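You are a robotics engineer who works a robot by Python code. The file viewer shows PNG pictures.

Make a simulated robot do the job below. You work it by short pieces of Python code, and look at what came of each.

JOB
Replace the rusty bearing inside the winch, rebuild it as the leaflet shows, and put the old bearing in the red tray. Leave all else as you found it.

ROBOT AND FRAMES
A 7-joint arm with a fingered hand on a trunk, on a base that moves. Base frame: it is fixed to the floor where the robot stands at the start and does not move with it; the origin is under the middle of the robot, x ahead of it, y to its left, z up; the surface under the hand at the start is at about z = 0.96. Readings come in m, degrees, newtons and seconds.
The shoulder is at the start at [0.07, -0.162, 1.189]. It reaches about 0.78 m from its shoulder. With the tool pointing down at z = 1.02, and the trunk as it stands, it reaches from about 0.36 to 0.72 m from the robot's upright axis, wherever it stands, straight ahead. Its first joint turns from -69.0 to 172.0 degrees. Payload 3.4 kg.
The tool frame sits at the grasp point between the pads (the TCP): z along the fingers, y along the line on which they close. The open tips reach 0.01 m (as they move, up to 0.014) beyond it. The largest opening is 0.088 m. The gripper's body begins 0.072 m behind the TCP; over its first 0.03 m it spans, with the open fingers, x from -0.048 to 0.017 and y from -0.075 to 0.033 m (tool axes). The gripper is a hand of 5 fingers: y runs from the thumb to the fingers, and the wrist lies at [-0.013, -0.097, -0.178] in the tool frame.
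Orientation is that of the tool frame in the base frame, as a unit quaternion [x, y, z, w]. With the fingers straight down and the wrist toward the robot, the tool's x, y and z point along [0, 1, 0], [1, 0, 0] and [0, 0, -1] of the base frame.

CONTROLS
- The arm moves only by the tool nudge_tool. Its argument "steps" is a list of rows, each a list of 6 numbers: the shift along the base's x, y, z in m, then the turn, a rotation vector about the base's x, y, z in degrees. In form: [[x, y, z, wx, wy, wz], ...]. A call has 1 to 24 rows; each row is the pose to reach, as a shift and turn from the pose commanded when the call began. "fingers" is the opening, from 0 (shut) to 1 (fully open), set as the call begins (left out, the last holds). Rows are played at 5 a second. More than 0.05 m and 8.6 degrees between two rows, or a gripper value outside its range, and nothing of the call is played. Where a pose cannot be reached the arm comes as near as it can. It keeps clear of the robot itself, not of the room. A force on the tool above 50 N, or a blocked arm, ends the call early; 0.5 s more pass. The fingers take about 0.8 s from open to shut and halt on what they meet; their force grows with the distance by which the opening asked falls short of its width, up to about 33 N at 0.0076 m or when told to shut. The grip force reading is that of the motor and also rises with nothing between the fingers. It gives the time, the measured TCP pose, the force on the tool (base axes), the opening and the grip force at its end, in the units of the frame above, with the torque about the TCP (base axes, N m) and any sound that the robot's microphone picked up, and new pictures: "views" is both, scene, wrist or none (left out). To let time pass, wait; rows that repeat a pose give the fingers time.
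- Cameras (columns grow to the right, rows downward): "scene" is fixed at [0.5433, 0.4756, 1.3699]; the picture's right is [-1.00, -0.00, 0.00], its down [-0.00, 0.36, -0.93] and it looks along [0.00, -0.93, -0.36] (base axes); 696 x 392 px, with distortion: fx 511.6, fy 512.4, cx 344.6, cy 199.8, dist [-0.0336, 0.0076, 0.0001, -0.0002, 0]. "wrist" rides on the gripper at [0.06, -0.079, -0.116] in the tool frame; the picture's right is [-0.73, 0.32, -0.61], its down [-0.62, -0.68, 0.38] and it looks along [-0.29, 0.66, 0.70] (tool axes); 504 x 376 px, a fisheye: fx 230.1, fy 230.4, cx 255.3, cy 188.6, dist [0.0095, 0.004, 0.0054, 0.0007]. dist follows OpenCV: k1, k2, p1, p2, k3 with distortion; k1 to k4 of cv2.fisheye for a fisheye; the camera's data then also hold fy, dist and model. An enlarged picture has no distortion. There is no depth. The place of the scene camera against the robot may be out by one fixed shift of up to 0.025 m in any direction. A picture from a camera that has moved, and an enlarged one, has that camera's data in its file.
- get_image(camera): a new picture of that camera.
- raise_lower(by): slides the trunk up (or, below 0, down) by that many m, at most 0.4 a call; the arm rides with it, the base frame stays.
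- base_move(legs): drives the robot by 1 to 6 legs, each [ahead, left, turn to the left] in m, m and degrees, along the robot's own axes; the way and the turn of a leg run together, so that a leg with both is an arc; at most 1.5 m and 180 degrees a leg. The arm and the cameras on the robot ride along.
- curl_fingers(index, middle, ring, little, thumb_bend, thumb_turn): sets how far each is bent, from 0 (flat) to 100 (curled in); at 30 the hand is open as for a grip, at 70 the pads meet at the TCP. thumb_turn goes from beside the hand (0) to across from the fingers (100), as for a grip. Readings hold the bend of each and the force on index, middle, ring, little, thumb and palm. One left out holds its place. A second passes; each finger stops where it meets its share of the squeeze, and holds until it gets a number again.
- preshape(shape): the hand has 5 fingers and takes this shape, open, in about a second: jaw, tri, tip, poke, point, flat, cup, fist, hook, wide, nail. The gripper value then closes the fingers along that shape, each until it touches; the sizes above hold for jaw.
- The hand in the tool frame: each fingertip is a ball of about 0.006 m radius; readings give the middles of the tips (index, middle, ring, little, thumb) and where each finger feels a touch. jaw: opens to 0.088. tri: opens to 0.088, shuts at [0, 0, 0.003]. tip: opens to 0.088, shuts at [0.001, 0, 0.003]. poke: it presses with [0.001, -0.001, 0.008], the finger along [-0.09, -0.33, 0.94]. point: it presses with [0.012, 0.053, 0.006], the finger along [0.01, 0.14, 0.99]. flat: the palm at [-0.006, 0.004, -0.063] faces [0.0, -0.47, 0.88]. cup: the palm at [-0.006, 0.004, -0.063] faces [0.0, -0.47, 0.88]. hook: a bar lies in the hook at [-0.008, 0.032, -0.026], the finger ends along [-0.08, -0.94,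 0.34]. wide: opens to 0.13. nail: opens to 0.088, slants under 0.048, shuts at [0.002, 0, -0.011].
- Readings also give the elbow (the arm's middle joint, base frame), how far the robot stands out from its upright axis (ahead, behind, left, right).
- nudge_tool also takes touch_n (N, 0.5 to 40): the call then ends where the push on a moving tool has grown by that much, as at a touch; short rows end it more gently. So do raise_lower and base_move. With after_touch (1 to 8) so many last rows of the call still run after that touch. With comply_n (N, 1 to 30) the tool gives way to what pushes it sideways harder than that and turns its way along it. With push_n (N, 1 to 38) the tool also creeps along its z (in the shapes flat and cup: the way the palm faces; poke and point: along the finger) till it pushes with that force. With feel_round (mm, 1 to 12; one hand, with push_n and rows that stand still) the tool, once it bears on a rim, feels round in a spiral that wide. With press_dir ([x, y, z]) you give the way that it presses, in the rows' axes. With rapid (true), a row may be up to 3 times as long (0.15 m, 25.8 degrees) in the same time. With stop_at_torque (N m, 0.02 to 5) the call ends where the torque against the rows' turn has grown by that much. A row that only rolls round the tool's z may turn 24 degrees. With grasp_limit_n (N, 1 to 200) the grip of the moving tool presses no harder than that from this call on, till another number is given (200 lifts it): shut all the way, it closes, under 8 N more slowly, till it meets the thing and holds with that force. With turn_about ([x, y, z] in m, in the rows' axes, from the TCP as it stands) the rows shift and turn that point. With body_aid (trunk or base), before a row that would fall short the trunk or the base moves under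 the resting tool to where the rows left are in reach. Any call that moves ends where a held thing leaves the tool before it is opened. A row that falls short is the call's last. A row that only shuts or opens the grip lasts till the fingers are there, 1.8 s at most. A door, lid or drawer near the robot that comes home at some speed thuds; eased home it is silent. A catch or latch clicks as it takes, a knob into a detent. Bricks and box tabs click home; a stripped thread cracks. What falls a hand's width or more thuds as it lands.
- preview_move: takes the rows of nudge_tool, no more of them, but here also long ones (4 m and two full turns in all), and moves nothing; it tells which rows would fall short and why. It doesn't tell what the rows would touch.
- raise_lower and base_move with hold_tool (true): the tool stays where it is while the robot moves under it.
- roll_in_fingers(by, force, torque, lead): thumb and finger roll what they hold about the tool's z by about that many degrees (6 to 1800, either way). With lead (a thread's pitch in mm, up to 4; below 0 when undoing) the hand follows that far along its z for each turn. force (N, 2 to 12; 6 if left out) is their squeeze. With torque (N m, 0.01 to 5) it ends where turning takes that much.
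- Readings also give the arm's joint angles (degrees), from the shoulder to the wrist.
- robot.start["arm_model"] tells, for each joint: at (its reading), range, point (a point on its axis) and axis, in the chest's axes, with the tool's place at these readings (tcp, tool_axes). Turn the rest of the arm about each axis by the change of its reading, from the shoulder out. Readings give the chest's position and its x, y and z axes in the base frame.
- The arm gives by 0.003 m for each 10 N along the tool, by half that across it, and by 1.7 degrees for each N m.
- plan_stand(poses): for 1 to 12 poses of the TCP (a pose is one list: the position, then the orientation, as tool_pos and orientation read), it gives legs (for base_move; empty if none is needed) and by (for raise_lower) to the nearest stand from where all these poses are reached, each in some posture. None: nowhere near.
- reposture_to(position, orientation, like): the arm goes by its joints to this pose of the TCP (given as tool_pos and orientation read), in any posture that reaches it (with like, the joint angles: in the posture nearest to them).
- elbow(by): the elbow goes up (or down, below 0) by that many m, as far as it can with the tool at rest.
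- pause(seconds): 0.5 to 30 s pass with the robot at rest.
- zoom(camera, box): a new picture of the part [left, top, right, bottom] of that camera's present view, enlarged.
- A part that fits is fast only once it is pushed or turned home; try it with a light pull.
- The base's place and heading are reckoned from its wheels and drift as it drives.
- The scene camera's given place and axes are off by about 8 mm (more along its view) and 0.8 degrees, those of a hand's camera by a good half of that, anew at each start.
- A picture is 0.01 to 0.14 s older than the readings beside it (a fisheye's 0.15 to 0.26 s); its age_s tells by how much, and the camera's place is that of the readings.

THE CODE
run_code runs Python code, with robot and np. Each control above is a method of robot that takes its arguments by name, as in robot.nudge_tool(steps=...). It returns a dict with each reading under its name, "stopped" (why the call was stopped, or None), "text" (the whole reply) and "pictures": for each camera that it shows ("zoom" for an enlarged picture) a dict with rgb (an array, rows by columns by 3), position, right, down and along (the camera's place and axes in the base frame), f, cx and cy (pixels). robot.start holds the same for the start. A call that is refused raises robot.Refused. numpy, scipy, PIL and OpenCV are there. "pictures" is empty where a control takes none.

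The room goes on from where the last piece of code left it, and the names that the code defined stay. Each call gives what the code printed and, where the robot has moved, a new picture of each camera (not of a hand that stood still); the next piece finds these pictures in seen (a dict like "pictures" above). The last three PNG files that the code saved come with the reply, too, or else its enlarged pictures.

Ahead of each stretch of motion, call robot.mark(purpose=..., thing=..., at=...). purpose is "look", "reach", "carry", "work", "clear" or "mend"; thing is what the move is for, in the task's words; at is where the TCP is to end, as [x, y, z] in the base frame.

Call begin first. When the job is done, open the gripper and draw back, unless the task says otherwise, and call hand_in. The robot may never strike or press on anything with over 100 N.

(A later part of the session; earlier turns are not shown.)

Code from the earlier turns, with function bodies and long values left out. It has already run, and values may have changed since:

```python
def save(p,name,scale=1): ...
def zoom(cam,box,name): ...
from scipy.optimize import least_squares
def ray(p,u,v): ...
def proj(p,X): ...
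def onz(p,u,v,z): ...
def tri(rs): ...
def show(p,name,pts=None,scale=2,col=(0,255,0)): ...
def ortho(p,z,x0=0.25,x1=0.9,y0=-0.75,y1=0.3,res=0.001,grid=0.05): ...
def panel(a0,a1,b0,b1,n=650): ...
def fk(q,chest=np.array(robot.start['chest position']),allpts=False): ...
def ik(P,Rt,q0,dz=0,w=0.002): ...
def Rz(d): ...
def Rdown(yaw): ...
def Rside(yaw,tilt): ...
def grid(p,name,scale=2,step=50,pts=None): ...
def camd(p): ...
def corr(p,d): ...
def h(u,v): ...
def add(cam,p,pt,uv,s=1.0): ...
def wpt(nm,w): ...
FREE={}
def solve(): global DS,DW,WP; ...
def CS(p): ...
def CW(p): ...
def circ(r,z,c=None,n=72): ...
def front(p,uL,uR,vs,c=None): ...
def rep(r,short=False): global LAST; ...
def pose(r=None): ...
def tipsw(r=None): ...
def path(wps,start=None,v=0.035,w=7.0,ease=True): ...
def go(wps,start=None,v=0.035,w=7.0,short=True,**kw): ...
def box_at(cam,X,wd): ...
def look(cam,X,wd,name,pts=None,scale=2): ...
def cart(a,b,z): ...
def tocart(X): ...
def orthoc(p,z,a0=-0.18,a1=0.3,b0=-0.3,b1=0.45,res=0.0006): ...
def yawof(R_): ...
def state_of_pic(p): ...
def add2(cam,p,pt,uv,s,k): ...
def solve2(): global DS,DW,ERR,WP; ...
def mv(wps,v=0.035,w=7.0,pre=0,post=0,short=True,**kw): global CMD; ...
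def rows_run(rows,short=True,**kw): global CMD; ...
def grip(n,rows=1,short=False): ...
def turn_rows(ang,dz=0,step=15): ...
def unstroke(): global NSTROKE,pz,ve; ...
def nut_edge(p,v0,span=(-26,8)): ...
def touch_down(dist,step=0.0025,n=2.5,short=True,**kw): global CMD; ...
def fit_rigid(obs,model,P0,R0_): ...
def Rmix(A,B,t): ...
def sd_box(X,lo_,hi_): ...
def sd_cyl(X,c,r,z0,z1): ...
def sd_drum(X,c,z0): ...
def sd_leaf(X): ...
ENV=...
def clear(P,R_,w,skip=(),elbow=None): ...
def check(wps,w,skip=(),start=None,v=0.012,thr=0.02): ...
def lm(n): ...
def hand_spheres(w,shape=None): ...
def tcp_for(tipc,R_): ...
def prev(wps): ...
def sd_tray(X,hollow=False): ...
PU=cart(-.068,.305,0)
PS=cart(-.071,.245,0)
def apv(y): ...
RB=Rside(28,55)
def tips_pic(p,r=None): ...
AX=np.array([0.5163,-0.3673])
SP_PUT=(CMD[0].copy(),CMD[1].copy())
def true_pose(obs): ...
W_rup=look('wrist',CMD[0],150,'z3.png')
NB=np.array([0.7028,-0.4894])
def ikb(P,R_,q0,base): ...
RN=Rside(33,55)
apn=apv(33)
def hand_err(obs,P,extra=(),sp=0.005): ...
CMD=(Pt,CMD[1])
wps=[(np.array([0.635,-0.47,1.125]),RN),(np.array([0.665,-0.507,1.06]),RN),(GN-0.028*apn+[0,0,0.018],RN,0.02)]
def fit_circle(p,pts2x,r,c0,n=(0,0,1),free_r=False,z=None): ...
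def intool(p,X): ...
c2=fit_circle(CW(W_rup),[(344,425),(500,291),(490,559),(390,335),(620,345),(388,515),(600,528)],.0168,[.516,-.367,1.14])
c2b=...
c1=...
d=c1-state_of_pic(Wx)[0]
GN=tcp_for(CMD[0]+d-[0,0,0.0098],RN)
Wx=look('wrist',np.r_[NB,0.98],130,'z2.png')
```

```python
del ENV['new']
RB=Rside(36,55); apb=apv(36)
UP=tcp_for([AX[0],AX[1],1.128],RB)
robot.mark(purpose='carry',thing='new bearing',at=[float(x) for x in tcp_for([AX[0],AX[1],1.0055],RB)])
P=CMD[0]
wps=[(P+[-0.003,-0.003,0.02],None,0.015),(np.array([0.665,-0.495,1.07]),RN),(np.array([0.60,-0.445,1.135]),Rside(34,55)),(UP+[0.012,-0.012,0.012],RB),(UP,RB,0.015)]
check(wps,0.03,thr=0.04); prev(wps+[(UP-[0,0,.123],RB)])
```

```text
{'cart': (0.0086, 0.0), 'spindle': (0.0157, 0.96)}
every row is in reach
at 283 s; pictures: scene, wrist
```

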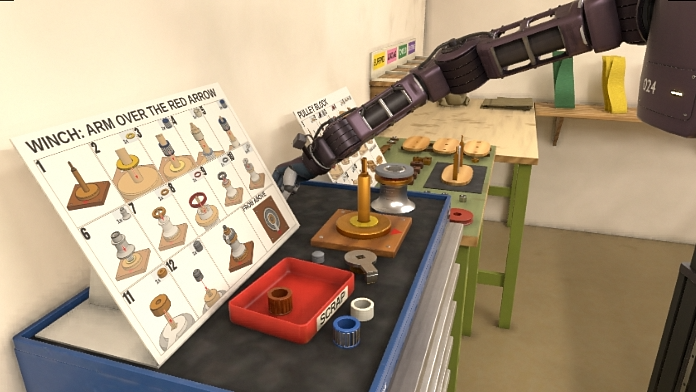

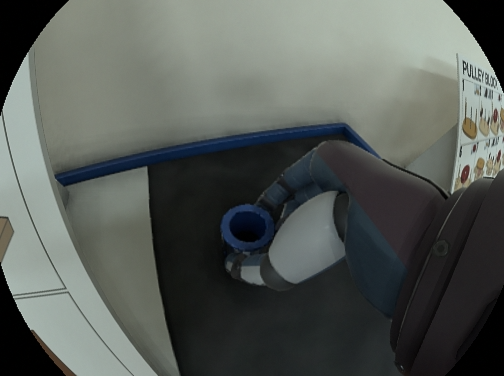

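```python
RB=Rside(32,55); apb=apv(32)
UP=tcp_for([AX[0],AX[1],1.128],RB)
check([(UP-[0,0,.123],RB)],0.05,start=(UP,RB),thr=0.04); 
wps=[(P+[-0.003,-0.003,0.02],None,0.015),(np.array([0.665,-0.495,1.07]),RN),(np.array([0.60,-0.445,1.135]),RN),(UP+[0.012,-0.012,0.012],RB),(UP,RB,0.015)]
prev(wps+[(UP-[0,0,.123],RB)])
mv(wps,v=0.035,short=False)
Sx=look('scene',[AX[0],AX[1],1.108],116,'z1.png')
Wx=look('wrist',CMD[0]-[0,0,.02],150,'z2.png')
```

```text
{'cart': (0.0365, 0.92), 'plate': (0.0205, 0.92), 'disc': (0.0095, 0.92), 'spindle': (0.0081, 0.92), 'drum': (0.0282, 0.92)}
every row is in reach

time: 285.6
tool_pos: [0.5163, -0.3711, 1.1312]
orientation: [0.917, 0.263, 0.288, -0.083]
ft_force: [1.0, 0.9, -1.4]
torque: [0.01, 0.01, 0.02]
gripper_width: 0.0286
gripper_force: 7.4
shape: tip
bend: [58.0, 100.0, 100.0, 100.0, 56.0, 100.0]
finger forces: [7.1, 0.0, 0.0, 0.1, 7.2, 0.0]
fingertips: [[-0.0004, 0.0184, 0.0022], [-0.0063, -0.0016, -0.0497], [-0.0208, -0.0035, -0.055], [-0.0312, -0.0045, -0.06], [0.0005, -0.021, 0.0024]]
touch: [[0.0005, 0.0147, 0.0036], -, -, -, [0.0003, -0.0161, 0.0016]]
joint angles: [101.2, 51.7, -123.5, 129.0, 30.3, -80.8, 162.3]
elbow: [0.289, -0.5737, 1.3793]
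joints allow a turn about the tool's z of: [10.0, -100.0]
trunk travel left (down, up): [-0.839, 0.101]
robot x, y, heading: [0.0086, -0.1815, 0.1]
stands out: [0.526, 0.261, 0.261, 0.463]
chest position: [0.0131, -0.1847, 1.3549]
chest axes: [[1.0, 0.0015, -0.0009], [-0.0015, 1.0, 0.0015], [0.0009, -0.0015, 1.0]]
at 286 s; pictures: scene, wrist, z1.png, z2.png
```

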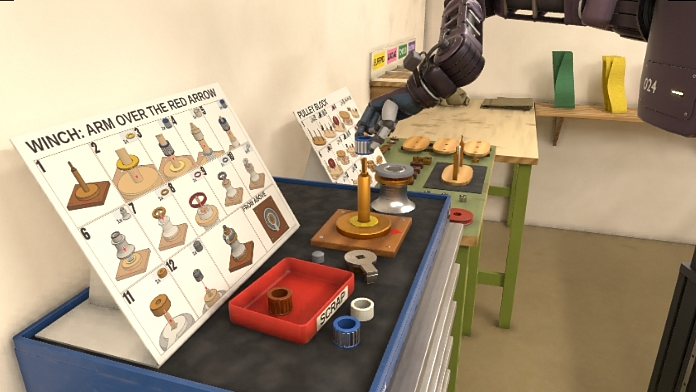

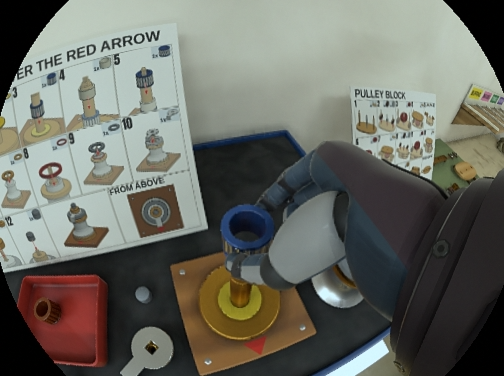

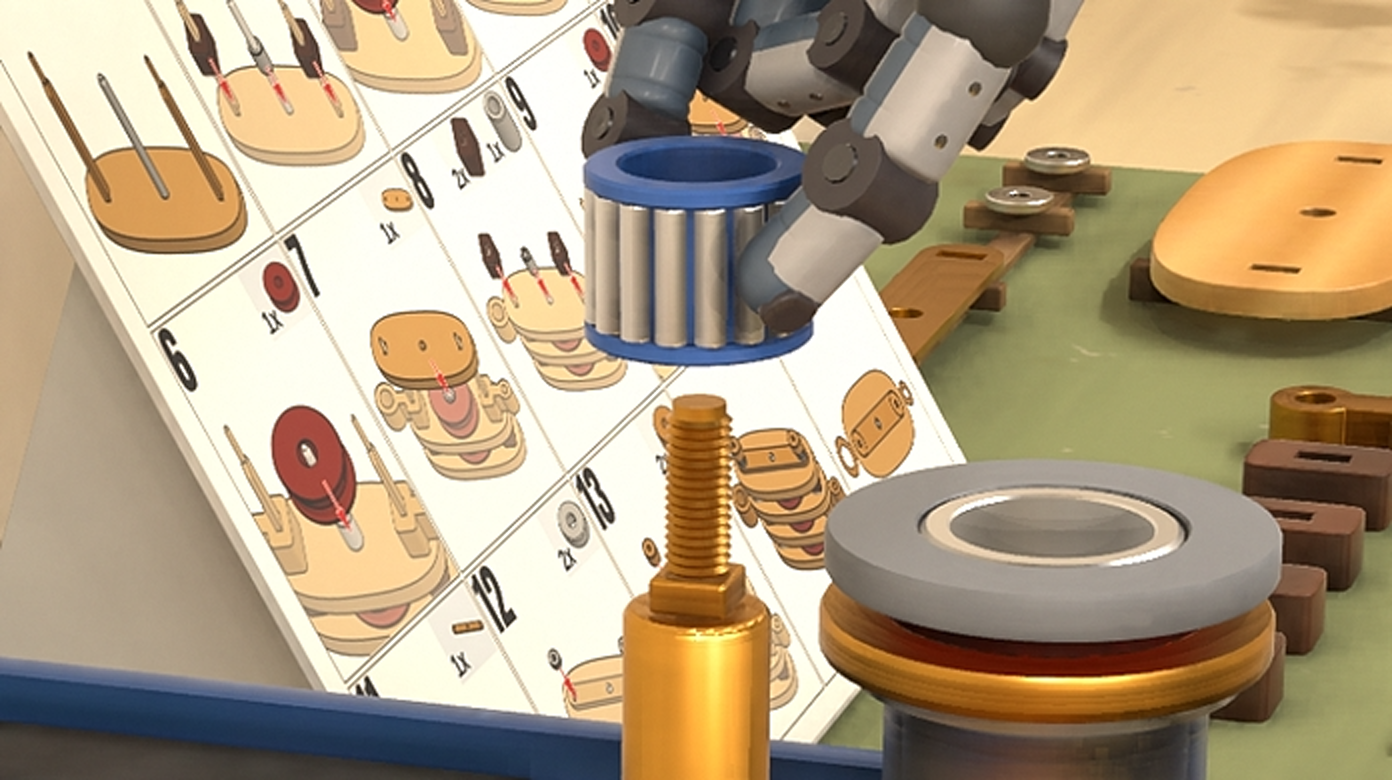

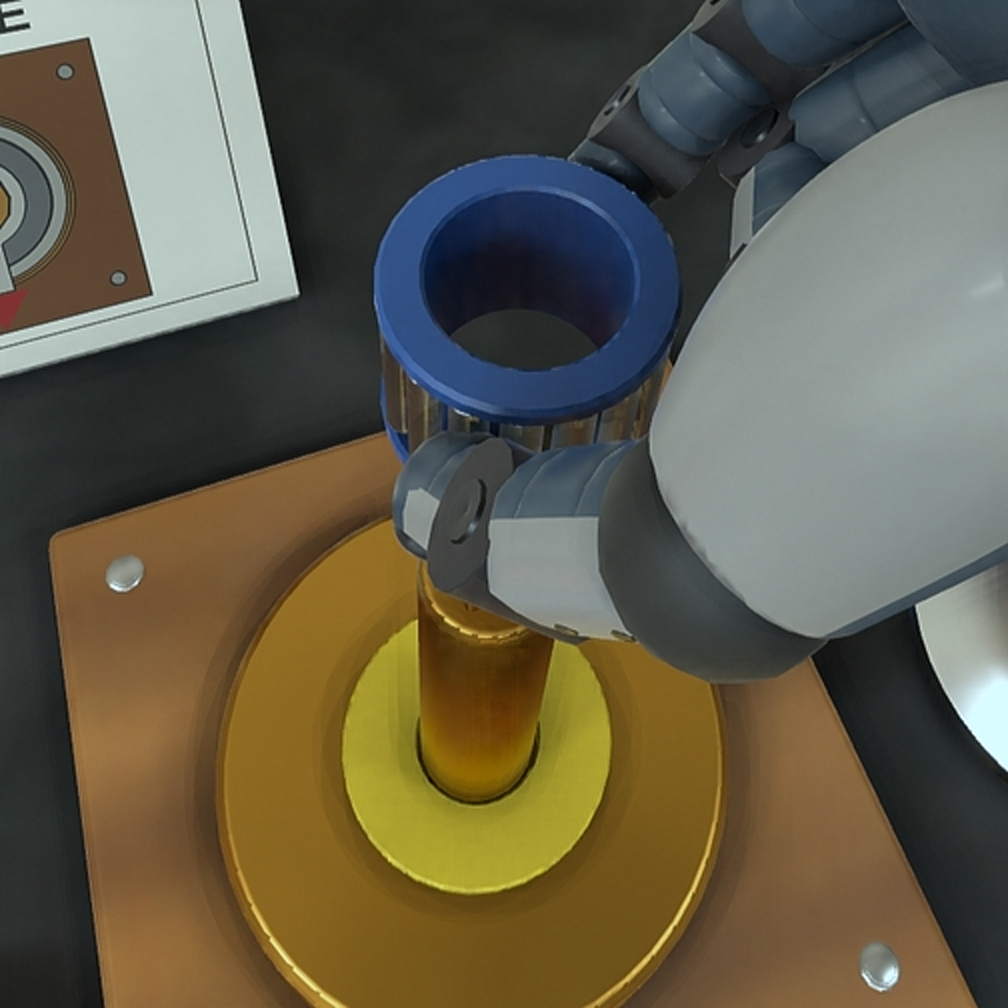

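```python
print(front(Sx,584,814,[190,366]))
mv([(CMD[0]-[0,0,0.032],None)],v=0.011)
Sx=look('scene',[AX[0],AX[1],1.09],90,'z1.png')
Wx=look('wrist',CMD[0]+[0,0,.005],80,'z2.png')
```

```text
('dia 0.0333', array([ 0.5165, -0.3674]), [np.float64(1.1422), np.float64(1.1166)])
t 286.7 pos [0.5173, -0.3719, 1.1003] F [0.4, -1.1, -1.2] T [0.0, 0.01, -0.02] w 0.0282 ff [6.9, 0.1, 0.0, 0.1, 7.0, 0.0] stop None
at 287 s; pictures: scene, wrist, z1.png, z2.png
```

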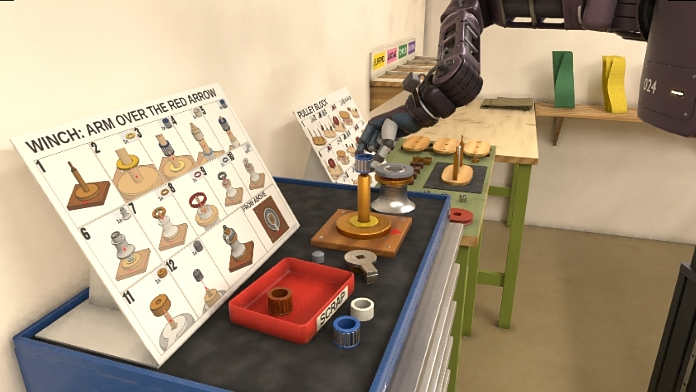

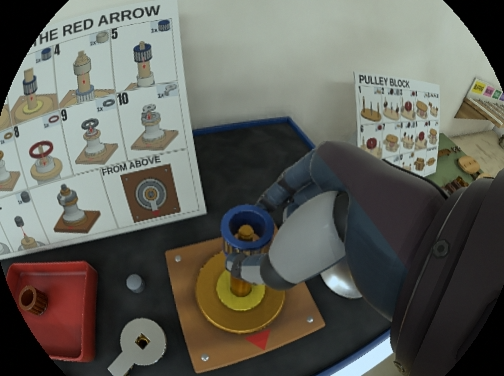

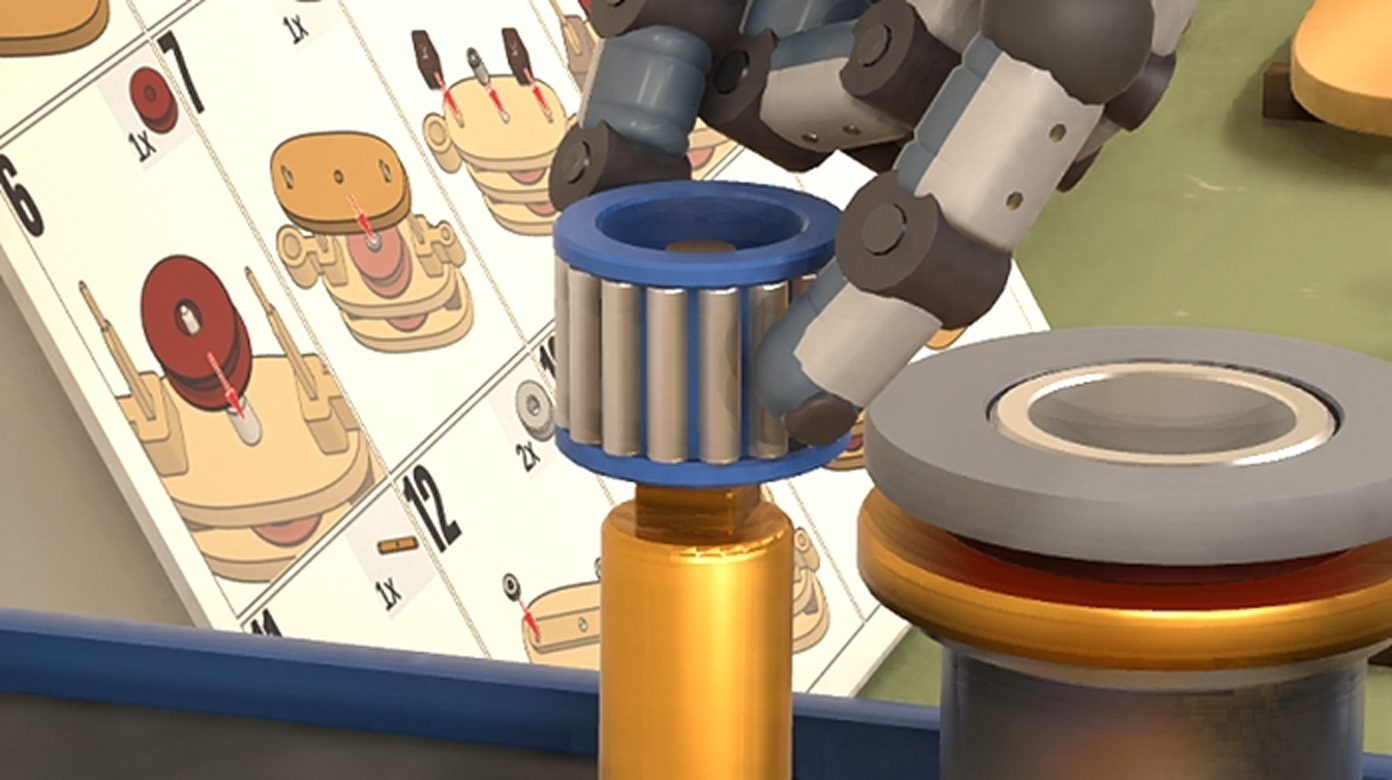

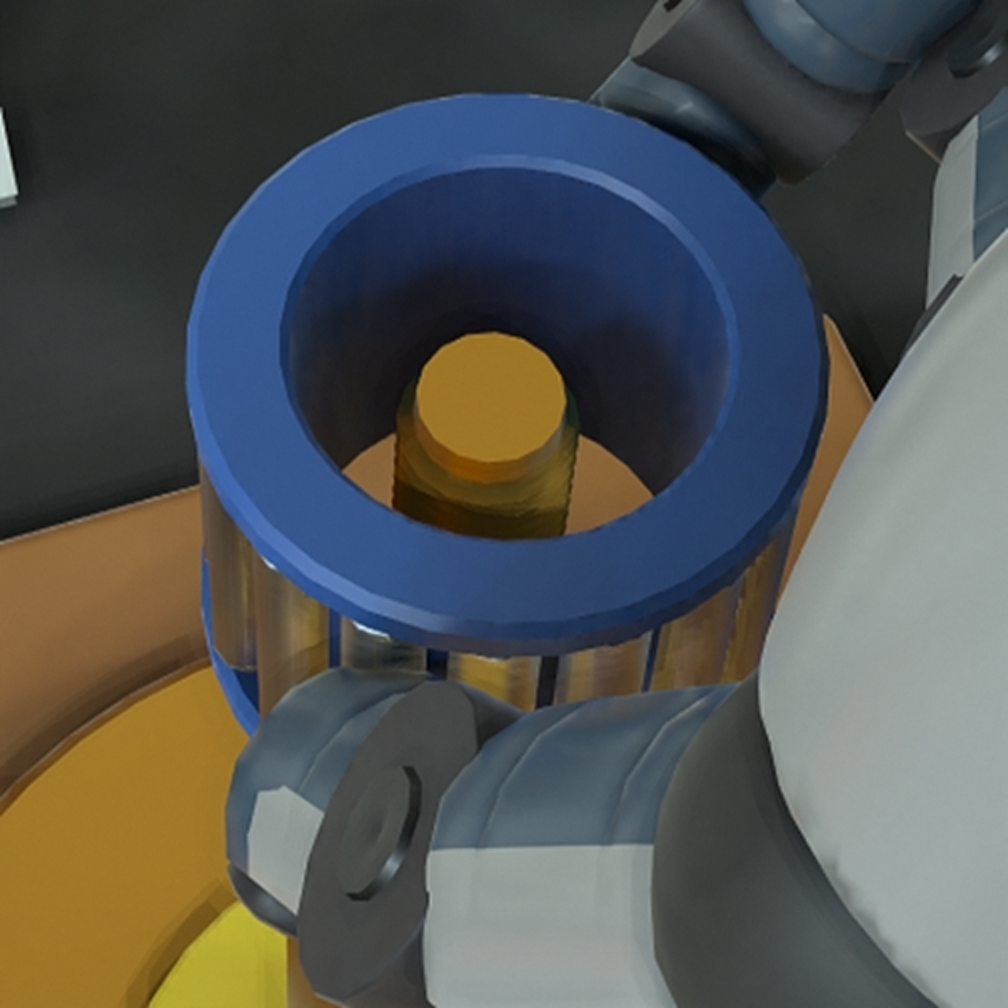

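```python
def pin_to(p,X,uv):
    """shift the (corrected) wrist camera so that pixel uv looks at X"""
    q=dict(CW(p)); o,d=ray(q,*h(*uv)); v=X-o; q['position']=o+(v-d*(v@d)); print('cam shift mm',((q['position']-o)*1000).round(1)); return q
def fit_ring(sets,c0,r0):
    """sets: (cam, pts2x, radius index)"""
    def f(x):
        out=[]
        for p,pts,k in sets:
            for q in pts:
                o,d=ray(p,*h(*q)); a=np.linspace(0,2*np.pi,720); C=np.stack([x[0]+x[3+k]*np.cos(a),x[1]+x[3+k]*np.sin(a),np.full(720,x[2])],1)
                D=np.linalg.norm(np.cross(C-o,d),axis=1); i=np.argmin(D)
                t=np.array([-np.sin(a[i]),np.cos(a[i]),0]); nn=np.cross(t,d); nn/=np.linalg.norm(nn); out.append((C[i]-o)@nn)
        return np.array(out)*1000
    s=least_squares(f,np.r_[c0,r0],x_scale=1e-3,diff_step=None)
    print('centre',s.x[:3],'r',s.x[3:],'res',s.fun.round(2)); return s.x[:3]
STUD=FREE['stud']
wq=pin_to(Wx,STUD,(491,397))
c=fit_ring([(wq,[(279,350),(739,345),(505,154),(510,541),(345,212),(668,205),(345,480),(675,478)],0),(CS(Sx),[(597,219),(806,217),(700,191),(700,251)],0)],STUD+[0,0,.004],[.012])
print('offset mm',((c-STUD)*1000).round(2)); print(front(Sx,556,851,[485]),front(Sx,601,793,[560]))
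```

```text
cam shift mm [-1.3  1.9 -1.4]
centre [ 0.5167 -0.3687  1.1098] r [0.0118] res [ 0.24  0.04  0.11 -0.14  0.03  0.38  0.08 -0.42 -0.6   0.24 -0.4   0.41]
offset mm [ 0.48 -1.53  3.55]
('dia 0.0331', array([ 0.5158, -0.3674]), [np.float64(1.0844)]) ('dia 0.0216', array([ 0.5164, -0.3674]), [np.float64(1.0737)])
at 287 s; pictures: none, as the robot has not moved
```

```python
def slide_down(dxy,dist,n=3.5,step=0.005,short=False,first=(0.002,0.005,0.008,0.011,0.014)):
    global CMD
    c=CMD; zs=list(first)+list(np.linspace(first[-1],dist,int(np.ceil((dist-first[-1])/step))+1)[1:])
    r=rows_run([[dxy[0],dxy[1],-z,0,0,0] for z in zs],short,touch_n=n)
    if r['stopped']: CMD=(np.r_[c[0][:2]+dxy,r['tool_pos'][2]],c[1])
    return r
robot.mark(purpose='carry',thing='new bearing',at=[float(CMD[0][0]),float(CMD[0][1]),1.006])
r=slide_down([0.0003,0.0011],0.098)
Sx=look('scene',[AX[0],AX[1],1.01],110,'z1.png')
```

```text
time: 291.9
tool_pos: [0.5168, -0.3709, 1.0059]
orientation: [0.917, 0.262, 0.287, -0.083]
ft_force: [0.9, -0.6, 0.6]
torque: [-0.01, -0.01, 0.02]
gripper_width: 0.0288
gripper_force: 7.9
shape: tip
bend: [58.0, 100.0, 100.0, 100.0, 55.0, 100.0]
finger forces: [7.4, 0.1, 0.1, 0.0, 6.9, 0.1]
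fingertips: [[-0.0001, 0.0178, 0.0032], [-0.0063, -0.0016, -0.0497], [-0.0208, -0.0027, -0.0546], [-0.0312, -0.0045, -0.06], [-0.0006, -0.0224, 0.002]]
touch: [[-0.0004, 0.0151, 0.0025], -, -, -, [-0.001, -0.0179, 0.0016]]
joint angles: [72.5, 48.7, -113.8, 115.3, 11.0, -77.8, 164.0]
elbow: [0.2916, -0.5596, 1.2716]
joints allow a turn about the tool's z of: [20.0, -120.0]
trunk travel left (down, up): [-0.838, 0.102]
robot x, y, heading: [0.0086, -0.1815, 0.1]
stands out: [0.526, 0.261, 0.261, 0.449]
chest position: [0.0118, -0.1856, 1.3518]
chest axes: [[1.0, 0.0016, -0.0006], [-0.0016, 1.0, 0.0018], [0.0006, -0.0018, 1.0]]
stopped in row 22: the force on the tool changed by as much as was asked; the commanded pose now lies on the row's line, as far along as the tool got
at 292 s; pictures: scene, wrist, z1.png
```

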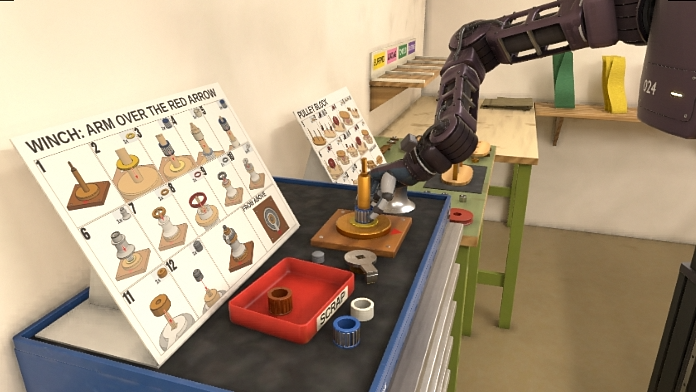

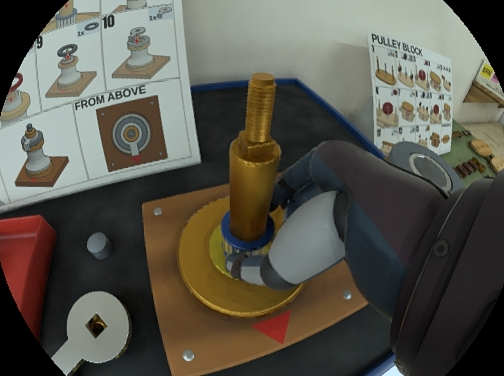

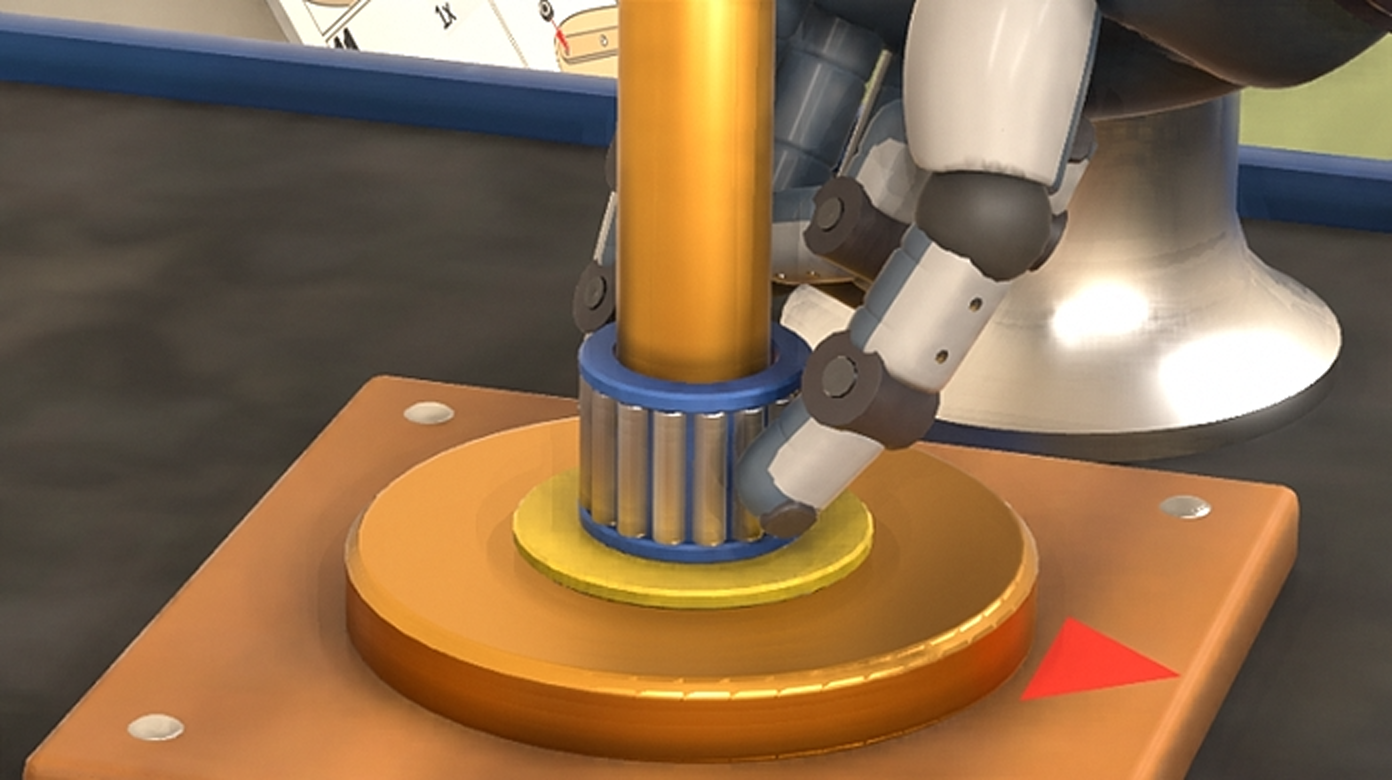

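```python
ENV['stack']=lambda X:sd_cyl(X,(0,0),.017,.99,1.016)
P=CMD[0]; RP=Rside(38,55)
wa=[(P-0.028*apb+[0,0,0.012],None,0.016),(P+[-0.058,-0.012,0.045],RP,0.03)]
end=wa[-1][0]
check(wa,0.05,thr=0.03); check([(end+[-0.01,0.18,0],RP)],0.05,start=(end,RP),thr=0.04); prev(wa)
robot.mark(purpose='clear',thing='new bearing',at=[float(x) for x in end])
mv(wa,pre=1,fingers=0.57)
Sx=look('scene',[AX[0],AX[1],1.01],110,'z1.png')
robot.mark(purpose='reach',thing='spacer',at=[float(x) for x in SP_PUT[0]])
r=rep(robot.base_move(legs=[[-0.01,0.18,0]]))
Wx=look('wrist',cart(-0.03,0.14,0.97),330,'z2.png',np.vstack([[lm(n) for n in 'ABCD'],circ(.0156,.979,PS,24),circ(.0168,.986,PU,24)]))
```

```text
{'plate': (0.022, 0.0), 'disc': (0.011, 0.0), 'spindle': (0.0124, 0.0), 'drum': (0.0197, 0.2), 'stack': (0.0064, 0.0)}
{'spindle': (0.0224, 0.12), 'drum': (0.0372, 0.0), 'stack': (0.0328, 0.12)}
every row is in reach

t 294.9 pos [0.4565, -0.3803, 1.0492] F [-0.2, 0.2, 0.9] T [-0.01, -0.01, -0.02] w 0.0496 ff [0.1, 0.1, 0.1, 0.0, 0.0, 0.0] stop None
time: 296.9
tool_pos: [0.4487, -0.2, 1.0489]
orientation: [0.903, 0.308, 0.282, -0.098]
ft_force: [-0.5, 1.7, -0.5]
torque: [-0.02, 0.04, -0.04]
gripper_width: 0.0496
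gripper_force: 0.0
shape: tip
bend: [47.0, 93.0, 95.0, 97.0, 48.0, 100.0]
finger forces: [0.0, 0.0, 0.0, 0.1, 0.1, 0.0]
fingertips: [[-0.0005, 0.0308, 0.0031], [-0.0075, -0.0043, -0.0407], [-0.0215, -0.0061, -0.0458], [-0.03, -0.0066, -0.0517], [-0.0003, -0.0321, 0.0016]]
joint angles: [76.8, 60.6, -116.2, 133.5, 8.2, -80.3, 159.1]
elbow: [0.237, -0.4198, 1.2995]
trunk travel left (down, up): [-0.836, 0.104]
robot x, y, heading: [0.0048, -0.0078, 0.1]
stands out: [0.476, 0.261, 0.261, 0.487]
chest position: [0.0033, -0.0039, 1.3491]
chest axes: [[1.0, 0.0006, -0.0004], [-0.0006, 1.0, 0.0007], [0.0004, -0.0007, 1.0]]
at 297 s; pictures: scene, wrist, z1.png, z2.png
```

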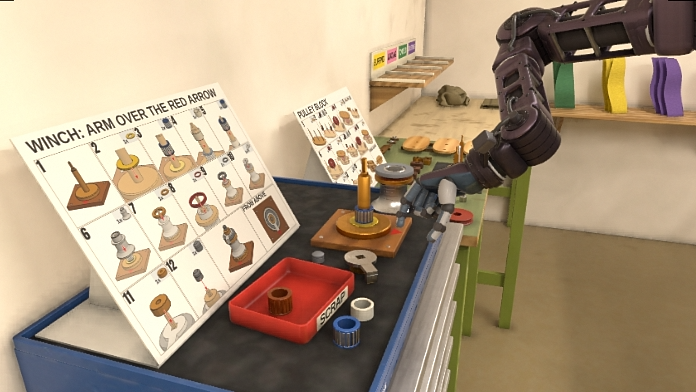

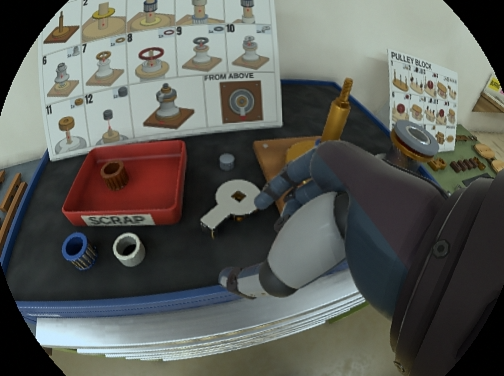

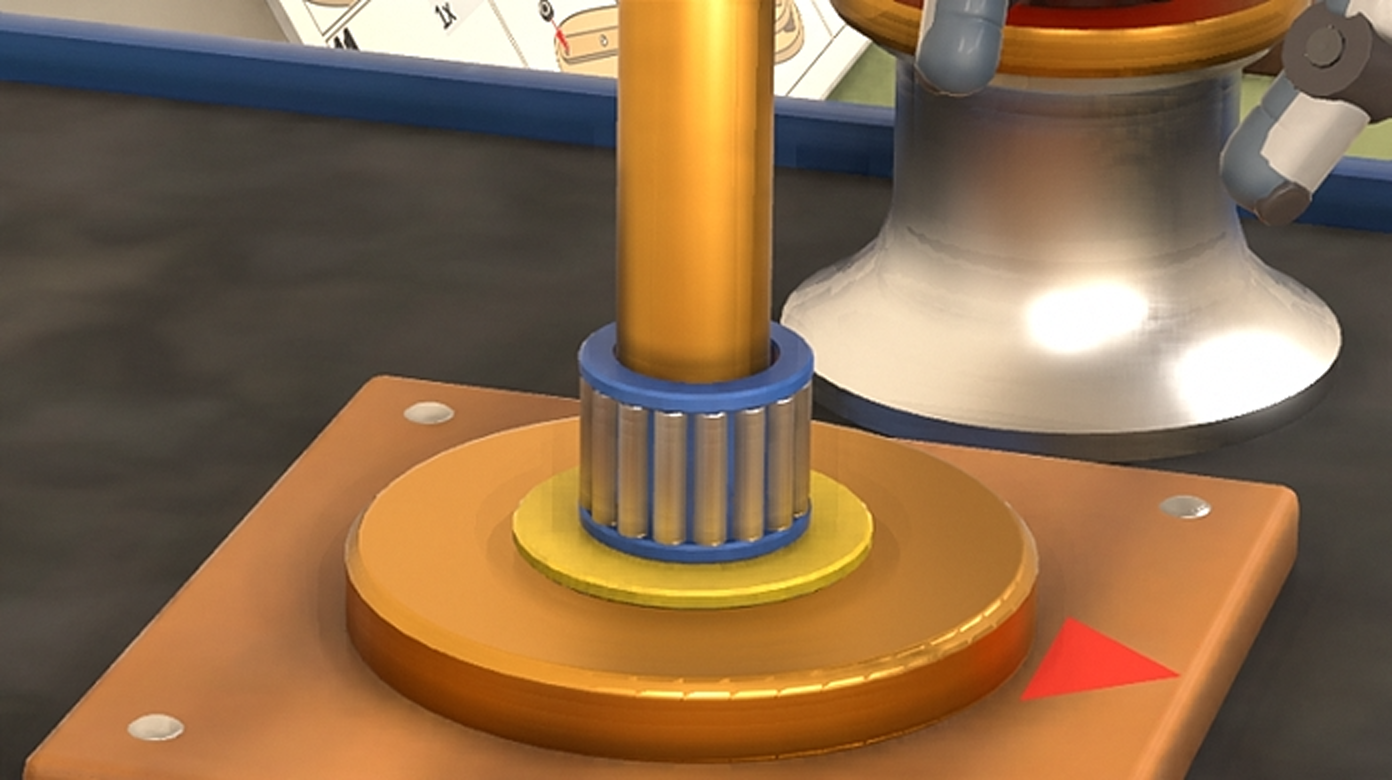

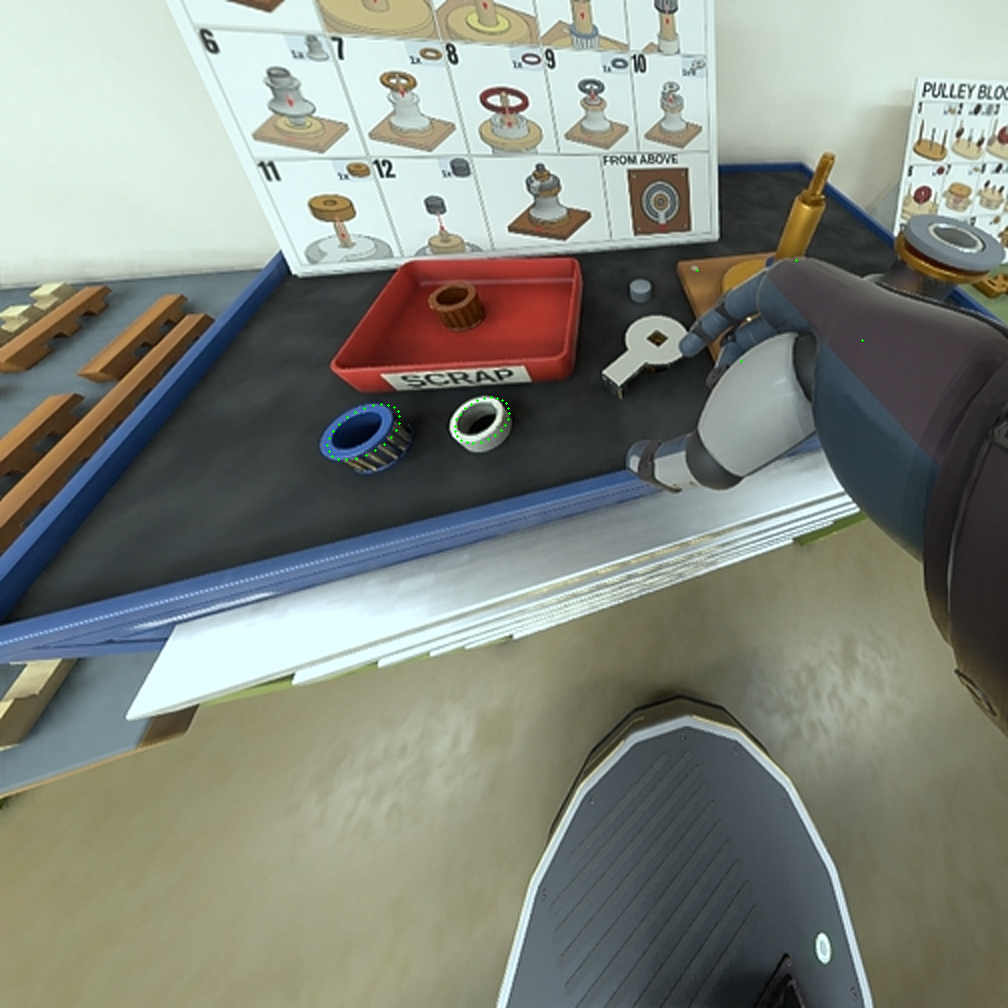

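```python
CMD=((pose()[0]+state_of_pic(Wx)[0])/2,pose()[1])
app=apv(38)
Pg=SP_PUT[0]
wps=[(Pg-0.035*app+[-0.005,0,0.05],RP),(Pg-0.012*app+[0,0,0.025],RP,0.02)]
check(wps+[(Pg,RP)],0.046); prev(wps+[(Pg,RP)])
mv(wps,v=0.03,fingers=0.53)
Wx=look('wrist',PS+[0,0,.975],130,'z2.png',circ(.0156,.979,PS,36))
Sx=look('scene',PS+[0,0,.99],130,'z1.png',tips_pic(Wx)[[0,4]])
```

```text
{'cart': (0.0018, 0.92), 'rimF': (0.0063, 0.92), 'tray': (0.005, 0.92), 'sp': (0.0046, 0.92)}
every row is in reach

t 298.5 pos [0.5154, -0.1214, 0.9967] F [-0.5, -0.1, 0.1] T [-0.01, -0.02, -0.04] w 0.0465 ff [0.0, 0.0, 0.0, 0.0, 0.0, 0.0] stop None
at 298 s; pictures: scene, wrist, z2.png, z1.png
```

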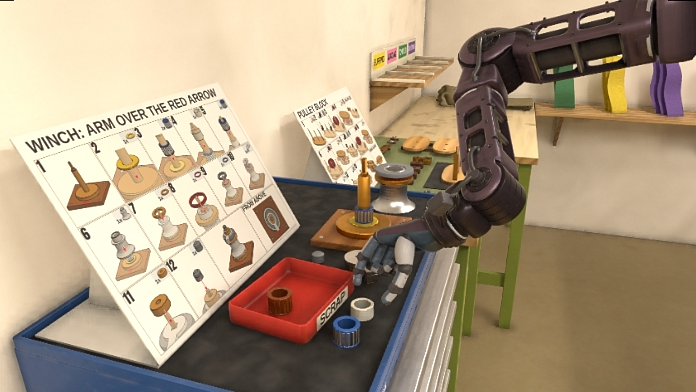

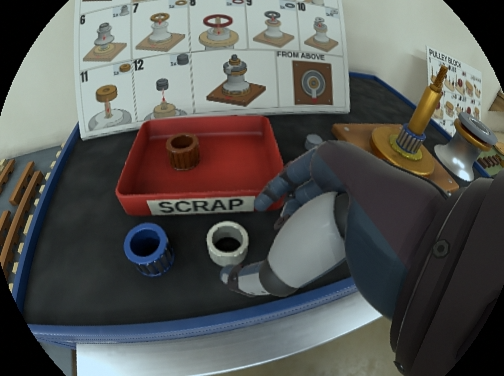

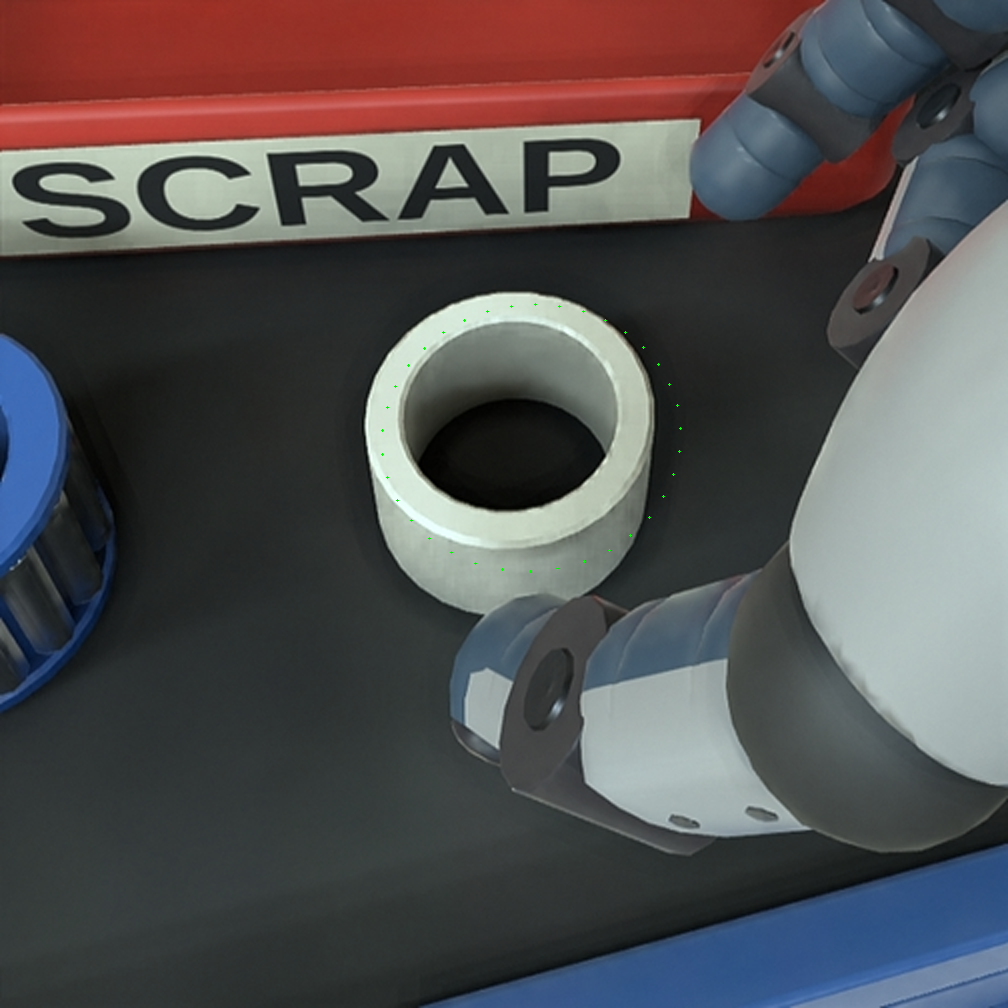

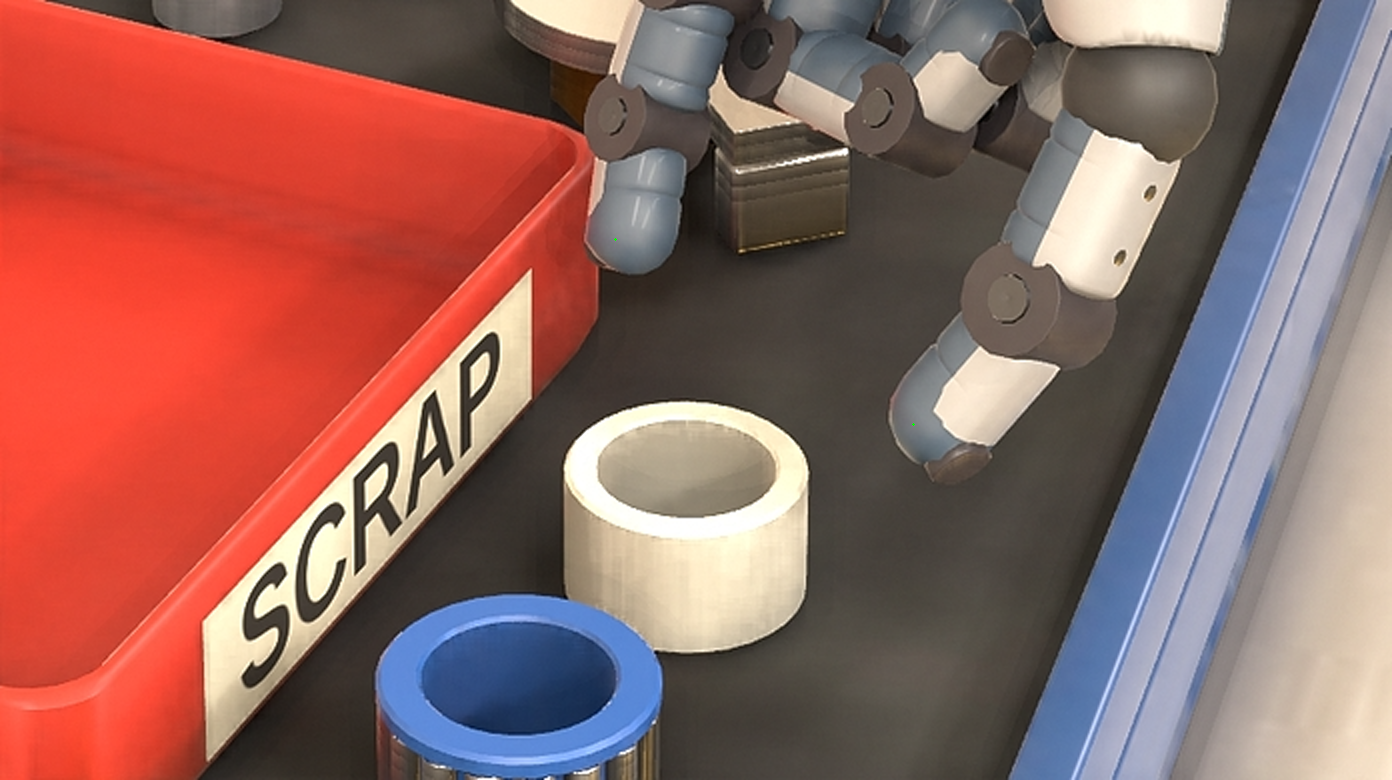

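```python
Xs=onz(CS(Sx),*h(686,468),0.979); print(Xs,tocart(Xs))
tp=tips_pic(Wx); Pp_=state_of_pic(Wx)[0]
e=hand_err([(Wx,Xs,(510,412))],Pp_,[(Sx,tp[0],(634,229)),(Sx,tp[4],(935,417))])
print('true',Pp_+e[:3],'CMD',CMD[0])
CMD=(Pp_+e[:3],CMD[1])
Pg=tcp_for(np.r_[Xs[:2],0.9715],RP)
mv([(Pg-0.003*app+[0,0,.008],RP),(Pg,RP)],v=0.011,fingers=0.51)
r=grip(7)
Wx=look('wrist',PS+[0,0,.975],130,'z2.png')
Sx=look('scene',PS+[0,0,.98],130,'z1.png')
```

```text
[ 0.5262 -0.1112  0.979 ] [-0.0699  0.2466  0.979 ]
err mm [-2.79 -0.    1.02] deg [-0.13  0.11  0.11] res [ 0.2  1.3  1.3  1.5  0.7 -0.1]
true [ 0.513  -0.121   0.9977] CMD [ 0.5149 -0.1205  0.9978]
t 299.6 pos [0.5264, -0.112, 0.9729] F [0.3, 0.3, -0.1] T [-0.05, 0.05, 0.02] w 0.0447 ff [0.0, 0.1, 0.0, 0.0, 0.0, 0.0] stop None
time: 301.2
tool_pos: [0.5264, -0.1122, 0.9729]
orientation: [0.902, 0.31, 0.285, -0.098]
ft_force: [0.2, 1.4, 0.6]
mean force: [0.1, -0.2, -0.03]
torque: [0.01, 0.02, 0.02]
gripper_width: 0.0264
gripper_force: 7.1
shape: tip
bend: [59.0, 96.0, 98.0, 99.0, 57.0, 100.0]
finger forces: [5.6, 0.0, 0.0, 0.0, 5.6, 0.0]
fingertips: [[0.0006, 0.0177, 0.0028], [-0.0075, -0.0025, -0.0447], [-0.0204, -0.0064, -0.0506], [-0.0302, -0.0066, -0.0554], [0.0006, -0.0203, 0.0018]]
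touch: [[0.0013, 0.0139, 0.0038], -, -, -, [-0.0012, -0.0161, 0.0013]]
joint angles: [68.3, 35.7, -111.9, 105.6, 10.0, -76.6, 163.0]
elbow: [0.3151, -0.3215, 1.2427]
joints allow a turn about the tool's z of: [20.0, -130.0]
trunk travel left (down, up): [-0.836, 0.104]
robot x, y, heading: [0.0048, -0.0077, 0.1]
stands out: [0.548, 0.261, 0.261, 0.392]
chest position: [0.003, -0.0043, 1.35]
chest axes: [[1.0, 0.0006, -0.0008], [-0.0006, 1.0, 0.0015], [0.0008, -0.0015, 1.0]]
at 301 s; pictures: scene, wrist, z2.png, z1.png
```

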